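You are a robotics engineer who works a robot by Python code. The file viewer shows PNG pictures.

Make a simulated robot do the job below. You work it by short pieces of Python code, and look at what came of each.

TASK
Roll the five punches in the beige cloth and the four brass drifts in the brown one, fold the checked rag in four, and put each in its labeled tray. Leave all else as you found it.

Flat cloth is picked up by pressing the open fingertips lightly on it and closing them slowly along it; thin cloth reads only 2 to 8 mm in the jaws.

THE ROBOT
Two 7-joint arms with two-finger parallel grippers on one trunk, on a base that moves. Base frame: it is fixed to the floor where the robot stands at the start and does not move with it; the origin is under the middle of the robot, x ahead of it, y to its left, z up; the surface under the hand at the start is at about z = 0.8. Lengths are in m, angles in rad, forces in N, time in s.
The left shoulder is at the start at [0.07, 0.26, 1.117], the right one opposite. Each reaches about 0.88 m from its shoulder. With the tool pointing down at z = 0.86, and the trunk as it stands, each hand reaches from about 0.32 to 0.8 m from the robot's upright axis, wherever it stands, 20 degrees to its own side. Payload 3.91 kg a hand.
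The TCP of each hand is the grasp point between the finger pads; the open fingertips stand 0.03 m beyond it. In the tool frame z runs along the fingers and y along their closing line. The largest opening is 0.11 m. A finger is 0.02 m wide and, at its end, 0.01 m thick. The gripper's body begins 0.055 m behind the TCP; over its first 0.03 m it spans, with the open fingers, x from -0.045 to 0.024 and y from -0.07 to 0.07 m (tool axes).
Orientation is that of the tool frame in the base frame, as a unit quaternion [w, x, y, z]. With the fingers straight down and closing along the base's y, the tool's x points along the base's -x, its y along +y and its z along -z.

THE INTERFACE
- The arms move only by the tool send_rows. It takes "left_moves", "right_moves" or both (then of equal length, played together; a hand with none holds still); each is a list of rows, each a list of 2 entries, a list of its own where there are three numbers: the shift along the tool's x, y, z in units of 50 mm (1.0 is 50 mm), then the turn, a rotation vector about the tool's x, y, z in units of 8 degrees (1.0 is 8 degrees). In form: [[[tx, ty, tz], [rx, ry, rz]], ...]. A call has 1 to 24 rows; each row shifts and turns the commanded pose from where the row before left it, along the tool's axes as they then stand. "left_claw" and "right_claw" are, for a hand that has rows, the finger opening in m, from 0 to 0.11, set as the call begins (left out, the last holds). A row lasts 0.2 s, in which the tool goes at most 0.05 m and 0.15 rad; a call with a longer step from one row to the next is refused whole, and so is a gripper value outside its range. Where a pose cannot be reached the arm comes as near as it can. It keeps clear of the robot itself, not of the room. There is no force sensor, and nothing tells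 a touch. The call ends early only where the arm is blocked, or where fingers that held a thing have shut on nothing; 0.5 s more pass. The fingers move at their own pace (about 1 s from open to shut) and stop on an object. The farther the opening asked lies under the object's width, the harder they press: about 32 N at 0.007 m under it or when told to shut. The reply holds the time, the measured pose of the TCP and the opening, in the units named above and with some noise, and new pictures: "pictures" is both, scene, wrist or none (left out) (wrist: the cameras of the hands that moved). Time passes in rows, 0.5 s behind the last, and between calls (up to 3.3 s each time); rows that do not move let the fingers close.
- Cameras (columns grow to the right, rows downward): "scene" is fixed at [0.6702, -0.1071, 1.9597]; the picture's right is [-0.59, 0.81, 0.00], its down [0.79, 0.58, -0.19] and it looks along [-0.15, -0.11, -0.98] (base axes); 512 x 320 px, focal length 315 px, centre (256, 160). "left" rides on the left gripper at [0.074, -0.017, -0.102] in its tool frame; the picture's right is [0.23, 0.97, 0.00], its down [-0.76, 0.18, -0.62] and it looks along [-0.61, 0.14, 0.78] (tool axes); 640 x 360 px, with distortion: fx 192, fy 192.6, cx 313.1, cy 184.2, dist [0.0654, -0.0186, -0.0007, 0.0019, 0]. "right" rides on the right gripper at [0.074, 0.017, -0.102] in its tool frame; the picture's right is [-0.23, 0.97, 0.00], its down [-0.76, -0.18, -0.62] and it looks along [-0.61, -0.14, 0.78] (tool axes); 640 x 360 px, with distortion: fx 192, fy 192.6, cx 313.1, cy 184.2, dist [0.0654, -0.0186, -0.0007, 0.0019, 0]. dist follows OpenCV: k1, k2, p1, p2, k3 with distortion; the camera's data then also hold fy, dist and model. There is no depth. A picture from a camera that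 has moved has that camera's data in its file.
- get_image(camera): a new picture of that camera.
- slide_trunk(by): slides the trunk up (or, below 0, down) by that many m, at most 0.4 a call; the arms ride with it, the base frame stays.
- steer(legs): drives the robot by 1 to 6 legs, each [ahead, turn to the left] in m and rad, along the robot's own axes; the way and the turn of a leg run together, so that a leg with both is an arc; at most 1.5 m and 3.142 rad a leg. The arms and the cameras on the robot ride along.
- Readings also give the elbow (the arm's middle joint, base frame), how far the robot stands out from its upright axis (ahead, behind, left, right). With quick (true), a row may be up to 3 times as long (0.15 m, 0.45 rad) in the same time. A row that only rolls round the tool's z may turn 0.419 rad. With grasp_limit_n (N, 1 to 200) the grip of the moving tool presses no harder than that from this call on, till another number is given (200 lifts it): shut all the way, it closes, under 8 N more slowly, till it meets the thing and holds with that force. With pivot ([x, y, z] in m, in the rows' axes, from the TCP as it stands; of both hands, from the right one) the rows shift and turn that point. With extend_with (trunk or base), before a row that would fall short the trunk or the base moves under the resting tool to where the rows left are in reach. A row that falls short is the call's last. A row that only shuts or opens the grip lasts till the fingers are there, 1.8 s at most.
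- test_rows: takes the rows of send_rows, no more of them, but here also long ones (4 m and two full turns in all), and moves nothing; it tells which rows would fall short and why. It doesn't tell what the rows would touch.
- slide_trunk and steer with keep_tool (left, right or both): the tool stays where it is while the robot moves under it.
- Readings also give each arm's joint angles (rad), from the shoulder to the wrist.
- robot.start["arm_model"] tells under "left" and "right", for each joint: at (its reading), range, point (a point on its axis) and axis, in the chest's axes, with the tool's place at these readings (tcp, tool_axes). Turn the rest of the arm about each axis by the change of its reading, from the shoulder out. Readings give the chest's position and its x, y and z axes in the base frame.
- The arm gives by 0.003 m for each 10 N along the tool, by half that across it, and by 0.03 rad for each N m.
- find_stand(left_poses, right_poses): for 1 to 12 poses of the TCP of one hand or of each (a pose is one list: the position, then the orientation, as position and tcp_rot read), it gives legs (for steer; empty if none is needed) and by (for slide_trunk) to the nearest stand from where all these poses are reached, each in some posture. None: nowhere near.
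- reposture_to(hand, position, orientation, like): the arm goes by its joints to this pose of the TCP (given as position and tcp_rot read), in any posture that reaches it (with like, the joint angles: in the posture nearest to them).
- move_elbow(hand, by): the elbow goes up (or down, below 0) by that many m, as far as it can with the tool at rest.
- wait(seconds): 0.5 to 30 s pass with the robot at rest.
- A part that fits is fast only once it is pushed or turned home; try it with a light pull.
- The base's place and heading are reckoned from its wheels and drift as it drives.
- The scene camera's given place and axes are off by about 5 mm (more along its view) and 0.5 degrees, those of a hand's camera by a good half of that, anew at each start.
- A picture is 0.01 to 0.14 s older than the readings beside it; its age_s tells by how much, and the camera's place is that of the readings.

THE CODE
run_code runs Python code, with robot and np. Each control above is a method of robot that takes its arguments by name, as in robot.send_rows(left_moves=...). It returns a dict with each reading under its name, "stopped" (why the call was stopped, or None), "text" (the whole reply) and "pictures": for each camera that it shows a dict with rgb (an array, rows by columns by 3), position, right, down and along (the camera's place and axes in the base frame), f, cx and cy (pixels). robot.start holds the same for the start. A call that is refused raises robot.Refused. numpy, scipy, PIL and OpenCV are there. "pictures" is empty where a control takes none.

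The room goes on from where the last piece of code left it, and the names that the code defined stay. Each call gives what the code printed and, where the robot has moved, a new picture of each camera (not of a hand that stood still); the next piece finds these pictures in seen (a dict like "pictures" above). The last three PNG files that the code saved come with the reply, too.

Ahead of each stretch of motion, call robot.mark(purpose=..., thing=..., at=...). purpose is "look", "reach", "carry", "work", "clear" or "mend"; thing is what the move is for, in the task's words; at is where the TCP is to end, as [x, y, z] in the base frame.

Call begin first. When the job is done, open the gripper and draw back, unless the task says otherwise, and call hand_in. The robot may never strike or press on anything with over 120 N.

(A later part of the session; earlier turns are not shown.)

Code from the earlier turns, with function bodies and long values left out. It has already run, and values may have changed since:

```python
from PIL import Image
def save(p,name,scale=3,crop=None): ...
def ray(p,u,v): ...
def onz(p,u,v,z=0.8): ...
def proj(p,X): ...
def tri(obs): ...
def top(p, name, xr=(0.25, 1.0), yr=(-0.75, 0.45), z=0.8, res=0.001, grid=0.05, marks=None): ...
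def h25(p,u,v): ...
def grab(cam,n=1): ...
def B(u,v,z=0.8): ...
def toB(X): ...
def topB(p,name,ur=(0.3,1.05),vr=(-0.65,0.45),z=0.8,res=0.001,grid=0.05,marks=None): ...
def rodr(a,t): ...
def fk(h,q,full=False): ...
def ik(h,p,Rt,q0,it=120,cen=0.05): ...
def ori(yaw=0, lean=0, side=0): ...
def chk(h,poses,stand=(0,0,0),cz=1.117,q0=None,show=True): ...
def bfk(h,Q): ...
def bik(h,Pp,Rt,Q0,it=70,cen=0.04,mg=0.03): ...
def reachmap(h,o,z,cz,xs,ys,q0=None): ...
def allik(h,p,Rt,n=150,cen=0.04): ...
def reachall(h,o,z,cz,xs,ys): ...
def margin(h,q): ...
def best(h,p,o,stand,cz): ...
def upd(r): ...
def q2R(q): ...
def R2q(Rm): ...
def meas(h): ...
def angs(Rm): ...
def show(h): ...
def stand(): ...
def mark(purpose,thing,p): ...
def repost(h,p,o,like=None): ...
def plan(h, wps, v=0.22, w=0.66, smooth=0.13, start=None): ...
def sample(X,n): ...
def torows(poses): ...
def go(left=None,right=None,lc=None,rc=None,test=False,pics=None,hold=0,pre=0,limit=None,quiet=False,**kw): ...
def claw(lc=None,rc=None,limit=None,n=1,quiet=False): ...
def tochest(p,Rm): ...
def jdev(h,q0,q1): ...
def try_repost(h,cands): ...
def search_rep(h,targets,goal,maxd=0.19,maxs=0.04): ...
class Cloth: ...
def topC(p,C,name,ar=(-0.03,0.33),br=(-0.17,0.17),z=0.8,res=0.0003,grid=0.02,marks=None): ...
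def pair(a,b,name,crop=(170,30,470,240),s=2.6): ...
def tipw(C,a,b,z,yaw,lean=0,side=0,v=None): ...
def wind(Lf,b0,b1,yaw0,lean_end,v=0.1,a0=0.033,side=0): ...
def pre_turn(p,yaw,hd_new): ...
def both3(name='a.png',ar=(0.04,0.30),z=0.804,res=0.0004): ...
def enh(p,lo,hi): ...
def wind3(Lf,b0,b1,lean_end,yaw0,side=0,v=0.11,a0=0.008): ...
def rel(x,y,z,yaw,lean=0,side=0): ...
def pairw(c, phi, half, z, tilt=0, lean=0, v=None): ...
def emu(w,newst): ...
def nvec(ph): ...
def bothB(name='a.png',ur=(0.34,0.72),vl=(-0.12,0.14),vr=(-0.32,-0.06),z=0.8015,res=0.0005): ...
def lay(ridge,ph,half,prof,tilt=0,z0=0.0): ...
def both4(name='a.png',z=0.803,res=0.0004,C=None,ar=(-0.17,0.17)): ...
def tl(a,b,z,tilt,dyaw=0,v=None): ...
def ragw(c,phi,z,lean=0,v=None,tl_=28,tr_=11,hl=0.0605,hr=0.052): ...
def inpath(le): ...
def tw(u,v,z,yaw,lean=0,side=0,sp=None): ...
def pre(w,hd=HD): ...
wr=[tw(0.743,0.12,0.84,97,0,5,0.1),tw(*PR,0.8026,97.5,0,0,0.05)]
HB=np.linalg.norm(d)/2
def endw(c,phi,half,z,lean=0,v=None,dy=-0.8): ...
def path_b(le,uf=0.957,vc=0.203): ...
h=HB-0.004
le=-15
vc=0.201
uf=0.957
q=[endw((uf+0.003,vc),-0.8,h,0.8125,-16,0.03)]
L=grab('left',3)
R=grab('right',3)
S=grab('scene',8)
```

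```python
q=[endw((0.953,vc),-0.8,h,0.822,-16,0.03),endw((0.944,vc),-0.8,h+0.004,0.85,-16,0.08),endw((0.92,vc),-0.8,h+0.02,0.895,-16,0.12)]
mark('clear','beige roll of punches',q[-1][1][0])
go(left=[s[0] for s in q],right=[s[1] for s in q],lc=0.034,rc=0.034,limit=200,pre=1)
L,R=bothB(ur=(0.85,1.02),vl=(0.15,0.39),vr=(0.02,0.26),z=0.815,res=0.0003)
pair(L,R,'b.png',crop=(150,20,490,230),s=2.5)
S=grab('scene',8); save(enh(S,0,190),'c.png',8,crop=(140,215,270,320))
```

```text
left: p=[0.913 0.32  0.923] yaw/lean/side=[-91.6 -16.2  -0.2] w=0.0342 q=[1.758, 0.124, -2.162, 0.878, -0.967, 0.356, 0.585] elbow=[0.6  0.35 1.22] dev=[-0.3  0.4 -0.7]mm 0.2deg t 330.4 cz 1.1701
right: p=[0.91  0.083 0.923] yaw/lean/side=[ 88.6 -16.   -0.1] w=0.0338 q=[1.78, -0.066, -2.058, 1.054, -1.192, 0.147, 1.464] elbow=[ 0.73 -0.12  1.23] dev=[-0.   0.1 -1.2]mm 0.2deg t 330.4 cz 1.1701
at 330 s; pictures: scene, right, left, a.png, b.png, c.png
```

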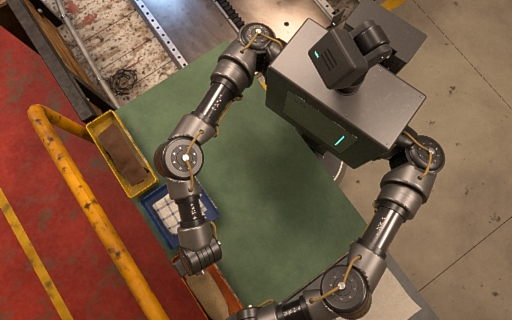

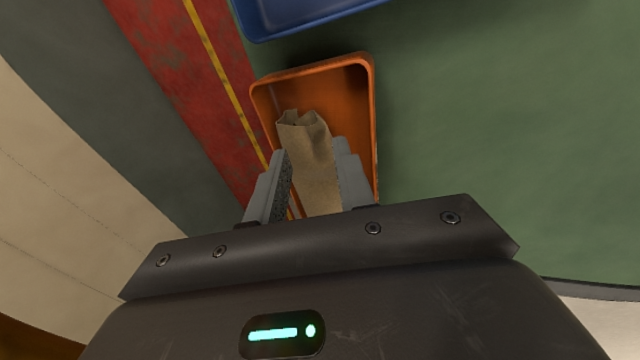

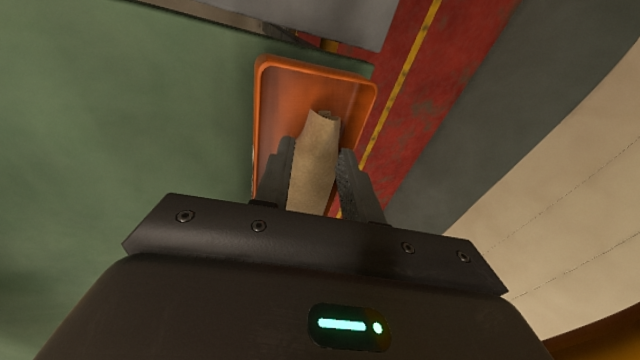

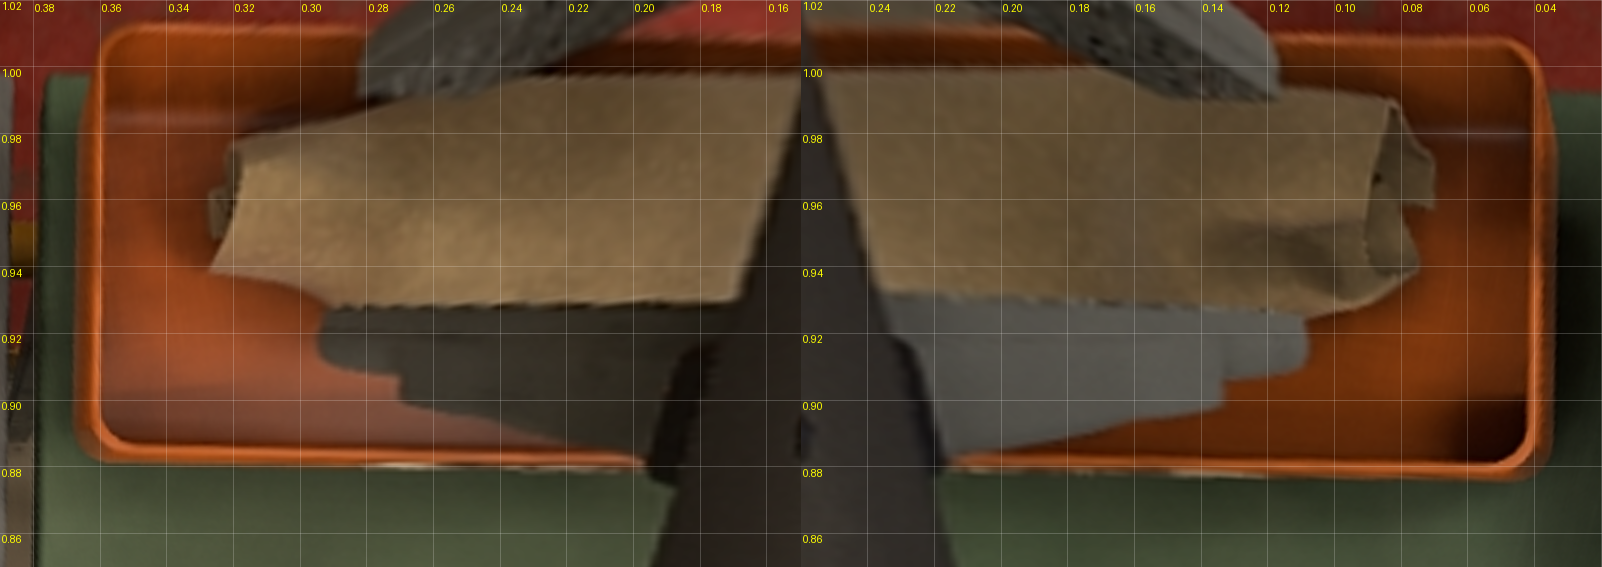

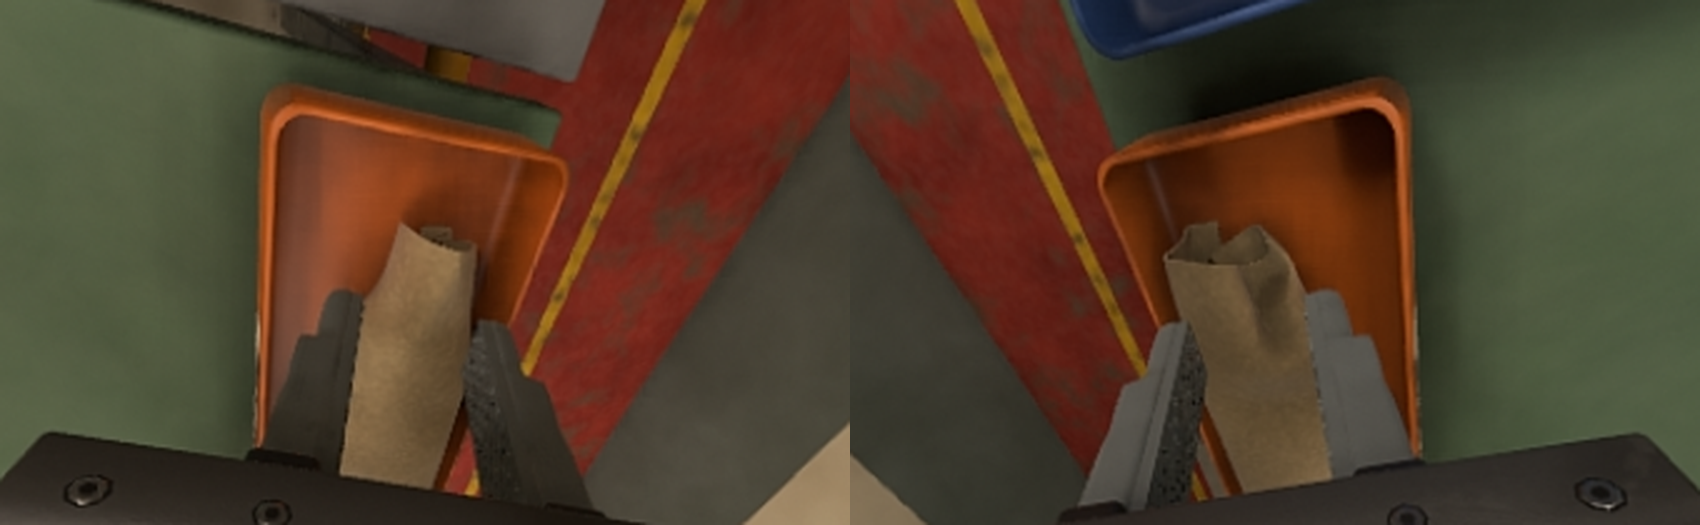

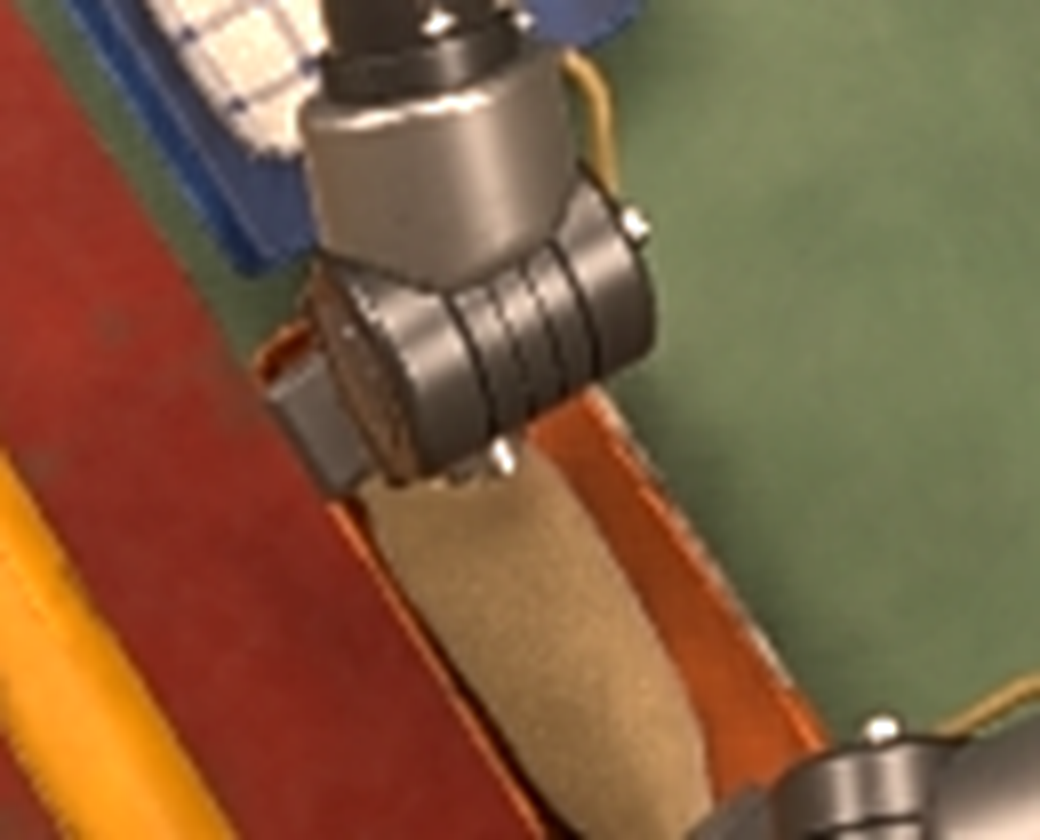

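```python
L0=grab('left',6);R0=grab('right',6)
pair(enh(L0,0,170),enh(R0,0,170),'a.png',crop=(260,85,360,165),s=8)
wl=[tw(0.80,0.30,0.935,-88,-10,0,0.22),tw(0.62,0.30,0.96,-78,0,0,0.22)]
wr=[tw(0.80,0.05,0.935,92,-10,0,0.22),tw(0.62,-0.06,0.96,100,0,0,0.22)]
go(left=wl,right=wr,test=True)
```

```text
Traceback (most recent call last):
  File "code150", line 4, in <module>
    wl=[tw(0.80,0.30,0.935,-88,-10,0,0.22),tw(0.62,0.30,0.96,-78,0,0,0.22)]
        ~~^^^^^^^^^^^^^^^^^^^^^^^^^^^^^^^^
  File "code128", line 3, in tw
    o=ori(yaw,lean,side); p=np.array([u,v,z])-0.03*o[:,2]
  File "code4", line 35, in ori
    return Rot.from_euler('x',side,degrees=True).as_matrix()@Rot.from_euler('y',lean,degrees=True).as_matrix()@Rot.from_euler('z',yaw,degrees=True).as_matrix()@R0
           ~~~~~~~~~~~~~~~~~~~~~~~~~~~~~~~~~~~~~~~~~~~~~~~~~~~~~~~~~~~~~~~~~~~~~~~~~~~~~~~~~~~~~~~~~~~~~~~~~~~~~~~~~~~~~~~~~~~~~~~~~~~~~~~~~~~~~~~~~~~~~~~~~~~~^~~
ValueError: matmul: Input operand 1 does not have enough dimensions (has 0, gufunc core with signature (n?,k),(k,m?)->(n?,m?) requires 1)
at 330 s; pictures: a.png
```

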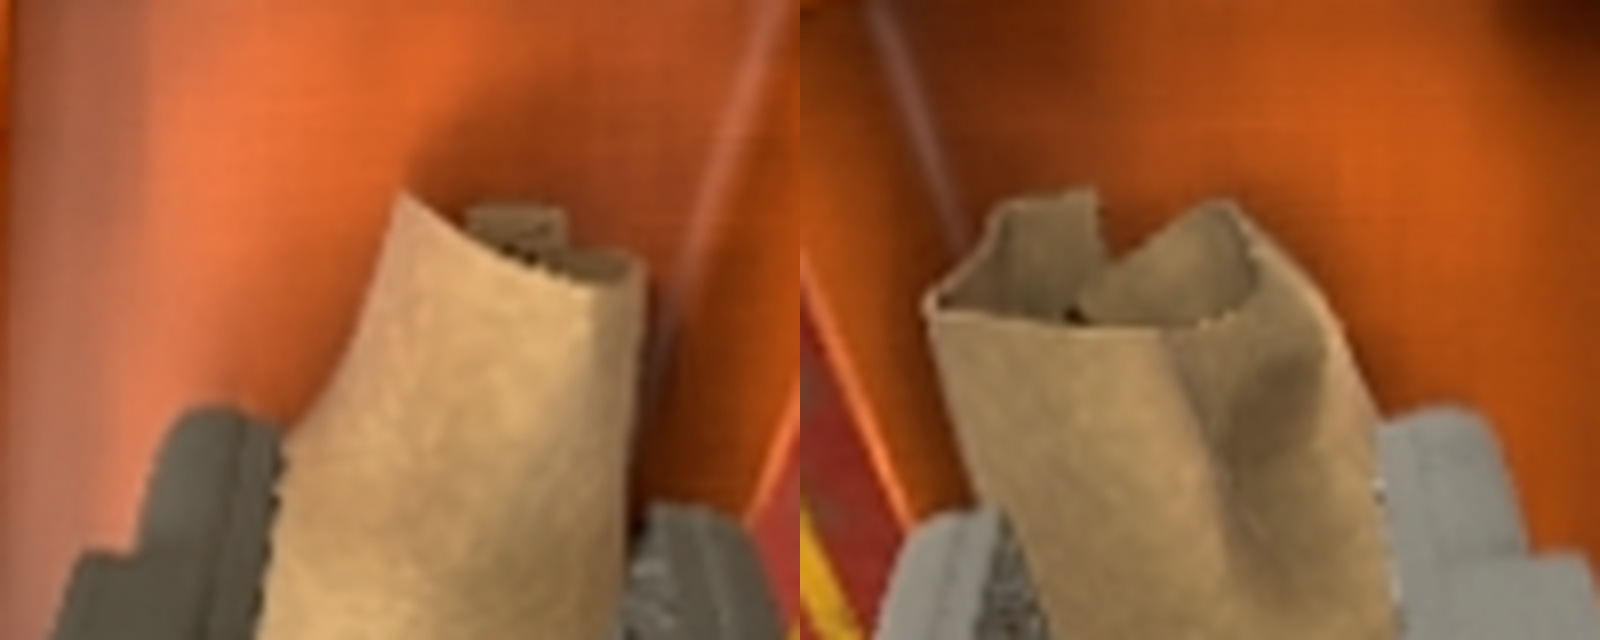

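```python
R0=np.array([[-1.,0,0],[0,1,0],[0,0,-1]])
print(np.abs(ori(-91.6,-16.2,-0.2)-meas('left')[1]).max())
wl=[tw(0.80,0.31,0.935,-88,-10,0,0.12)]
wr=[tw(0.905,0.03,0.885,89,-16,28,0.1)]
go(left=wl,right=wr,test=True)
```

```text
0.00019622141063179582
test 7 rows: every row is in reach
at 330 s; pictures: scene
```

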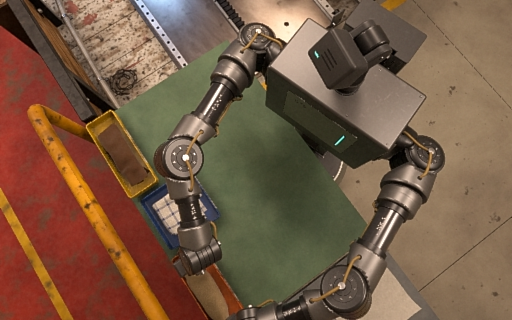

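```python
mark('clear','beige roll of punches',wr[-1][0])
go(left=wl,right=wr,lc=0.08,rc=0.08)
Rr=grab('right',8); Lr=grab('left',6)
save(enh(Rr,0,150),'a.png',9,crop=(240,75,400,195)); save(Lr,'b.png',3,crop=(250,20,560,240))
```

```text
left: p=[0.795 0.311 0.964] yaw/lean/side=[-87.8 -10.2  -0.1] w=0.0798 q=[1.904, 0.382, -2.004, 1.506, -1.161, 0.197, 0.89] elbow=[0.55 0.43 1.28] dev=[-0.   0.8 -0.6]mm 0.3deg t 332.3 cz 1.1699
right: p=[0.897 0.017 0.909] yaw/lean/side=[ 88.8 -16.1  27.8] w=0.0802 q=[1.679, 0.48, -1.888, 1.641, -0.791, -0.15, 1.515] elbow=[ 0.77 -0.32  1.2 ] dev=[ 0.3  0.5 -1.3]mm 0.3deg t 332.3 cz 1.1699
at 332 s; pictures: scene, right, left, a.png, b.png
```

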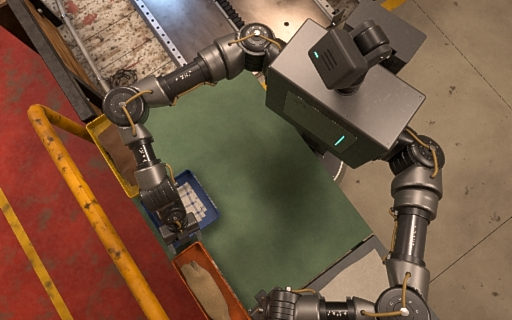

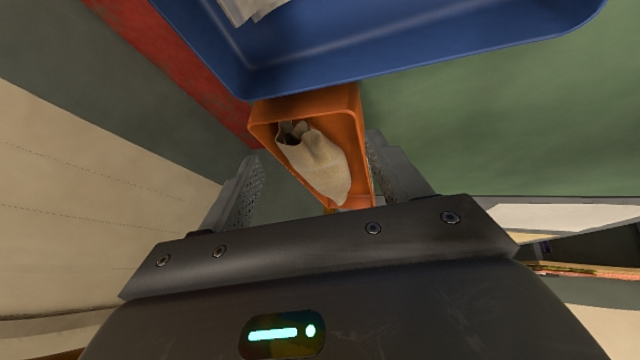

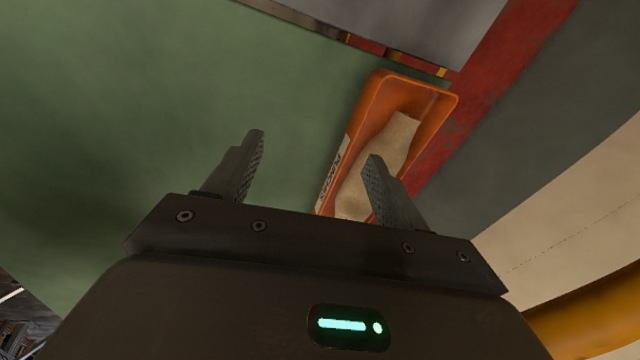

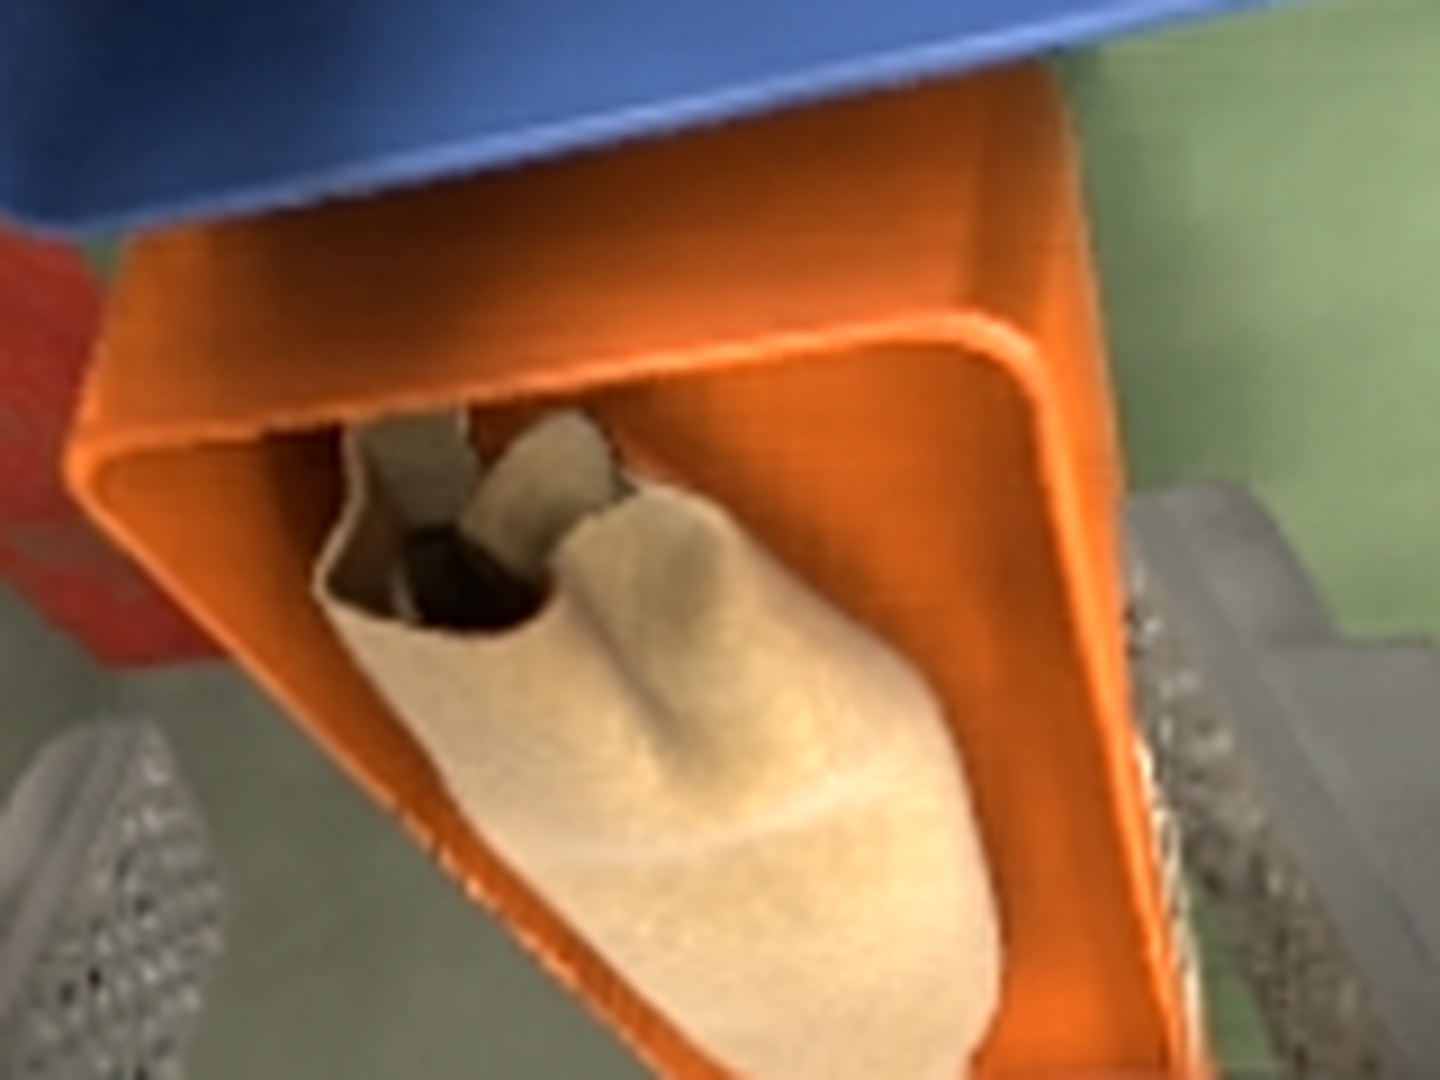

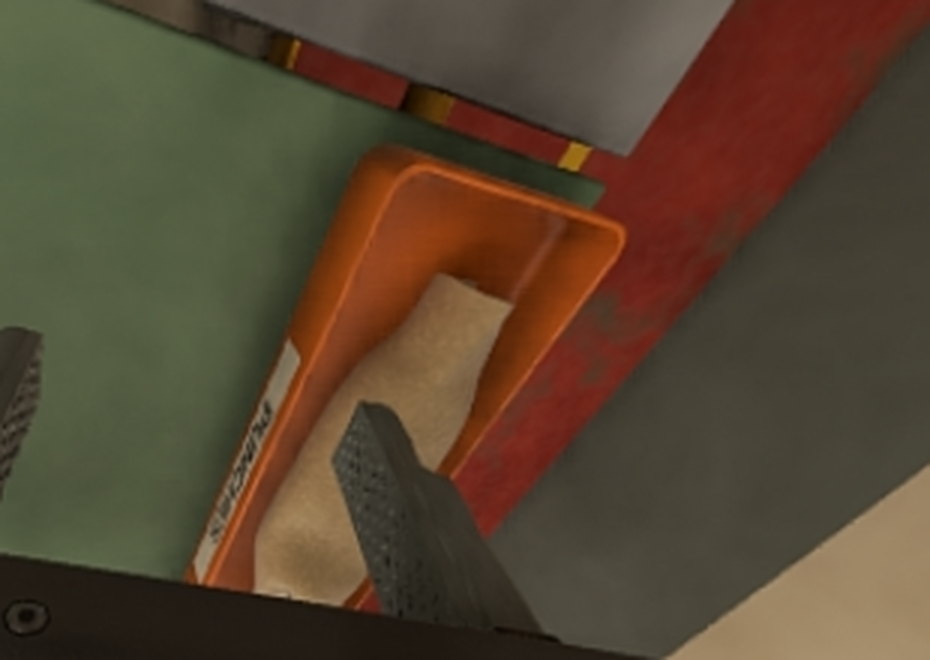

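```python
wl=[tw(0.62,0.25,0.96,-78,0,0,0.18)]
wr=[tw(0.80,-0.01,0.94,92,-10,14,0.22),tw(0.60,-0.08,0.96,100,0,0,0.22)]
import io,contextlib
b=io.StringIO()
with contextlib.redirect_stdout(b): go(left=wl,right=wr,test=True)
print(b.getvalue())
if 'every row is in reach' in b.getvalue():
    mark('clear','trays',wr[-1][0]); go(left=wl,right=wr)
S=grab('scene',10); topB(S,'a.png',ur=(0.72,1.04),vr=(-0.62,0.42),z=0.82,res=0.0007,grid=0.05)
S0=robot.start['pictures']['scene']
I=Image.new('RGB',(1024,1280)); I.paste(Image.fromarray(S0['rgb']).resize((1024,640),Image.LANCZOS),(0,0)); I.paste(Image.fromarray(S['rgb']).resize((1024,640),Image.LANCZOS),(0,640)); I.save('b.png')
```

```text
test 9 rows: every row is in reach

left: p=[0.621 0.251 0.989] yaw/lean/side=[-77.8   0.2  -0. ] w=0.0798 q=[2.056, 0.475, -1.939, 2.173, -1.216, 0.278, 1.597] elbow=[0.51 0.45 1.32] dev=[ 0.7  0.6 -0.7]mm 0.2deg t 334.6 cz 1.1698
right: p=[ 0.601 -0.08   0.988] yaw/lean/side=[100.1  -0.    0.3] w=0.0802 q=[2.229, 0.229, -2.005, 2.512, -0.909, 0.182, 2.311] elbow=[ 0.7  -0.25  1.39] dev=[ 1.3 -0.1 -2. ]mm 0.3deg t 334.6 cz 1.1698
at 335 s; pictures: scene, right, left, a.png, b.png
```

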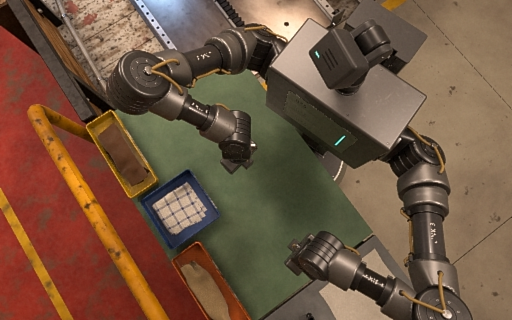

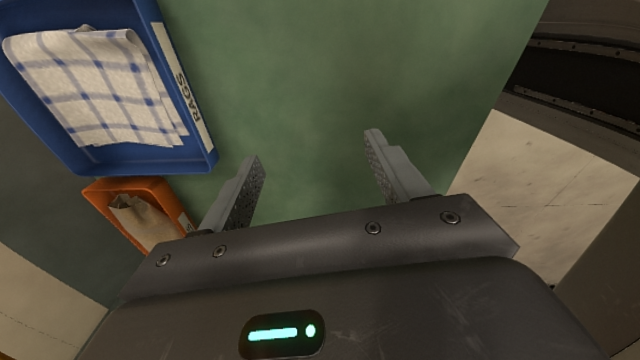

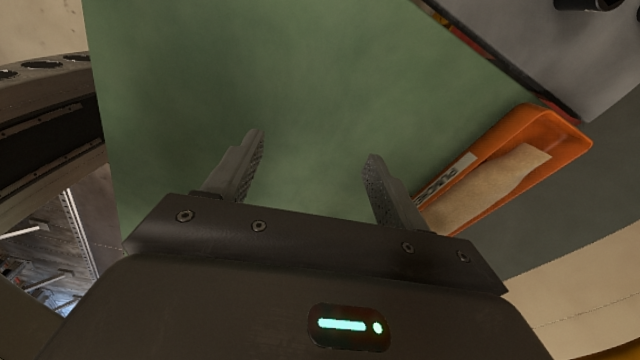

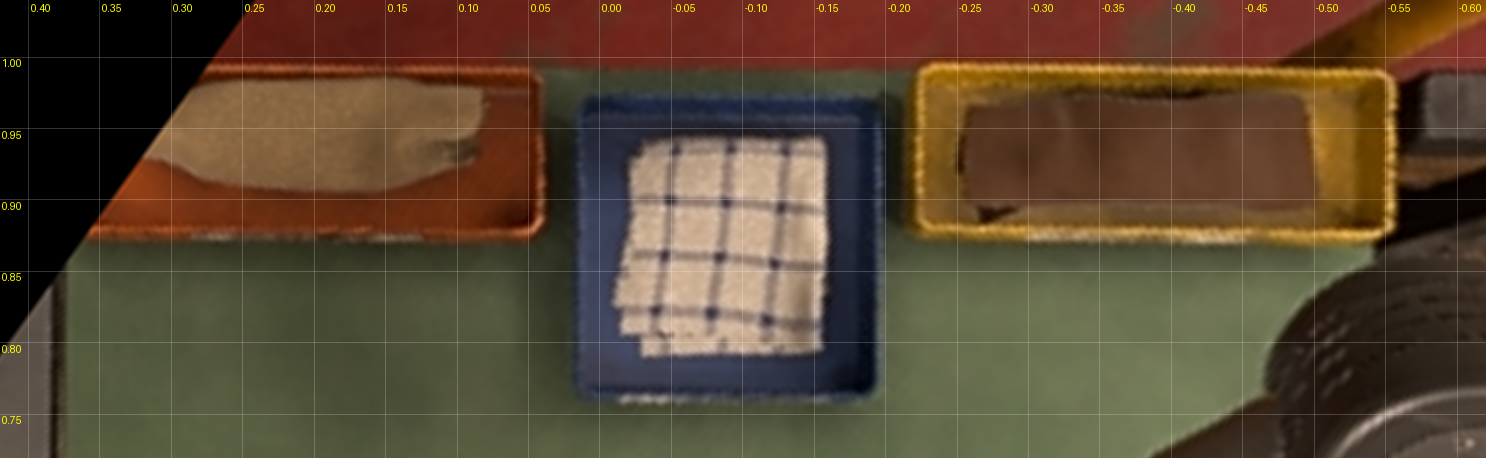

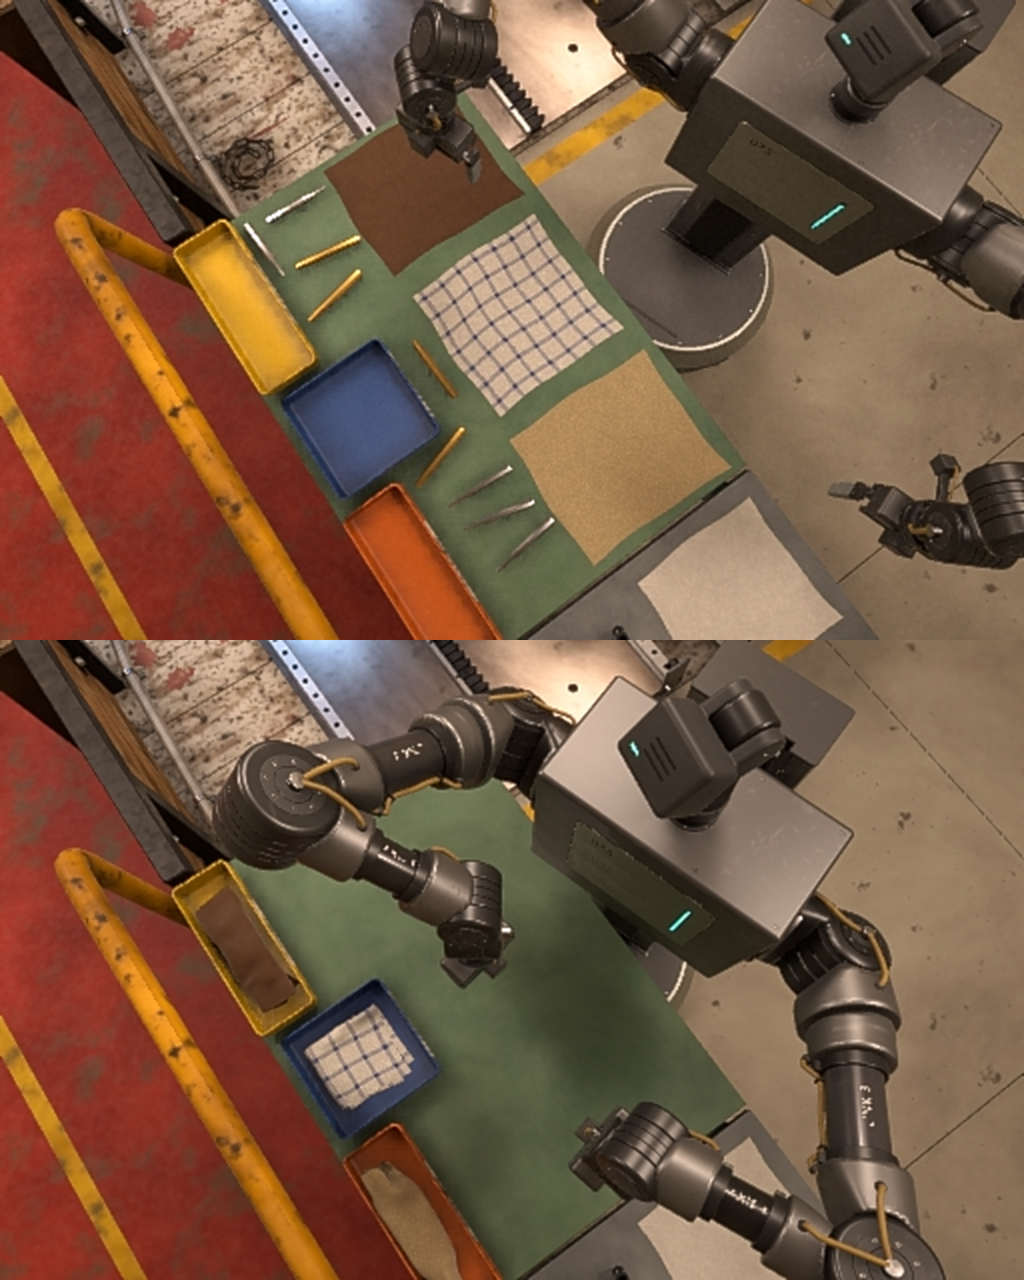

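Request:
hand_in()

```text
Handed in.
```

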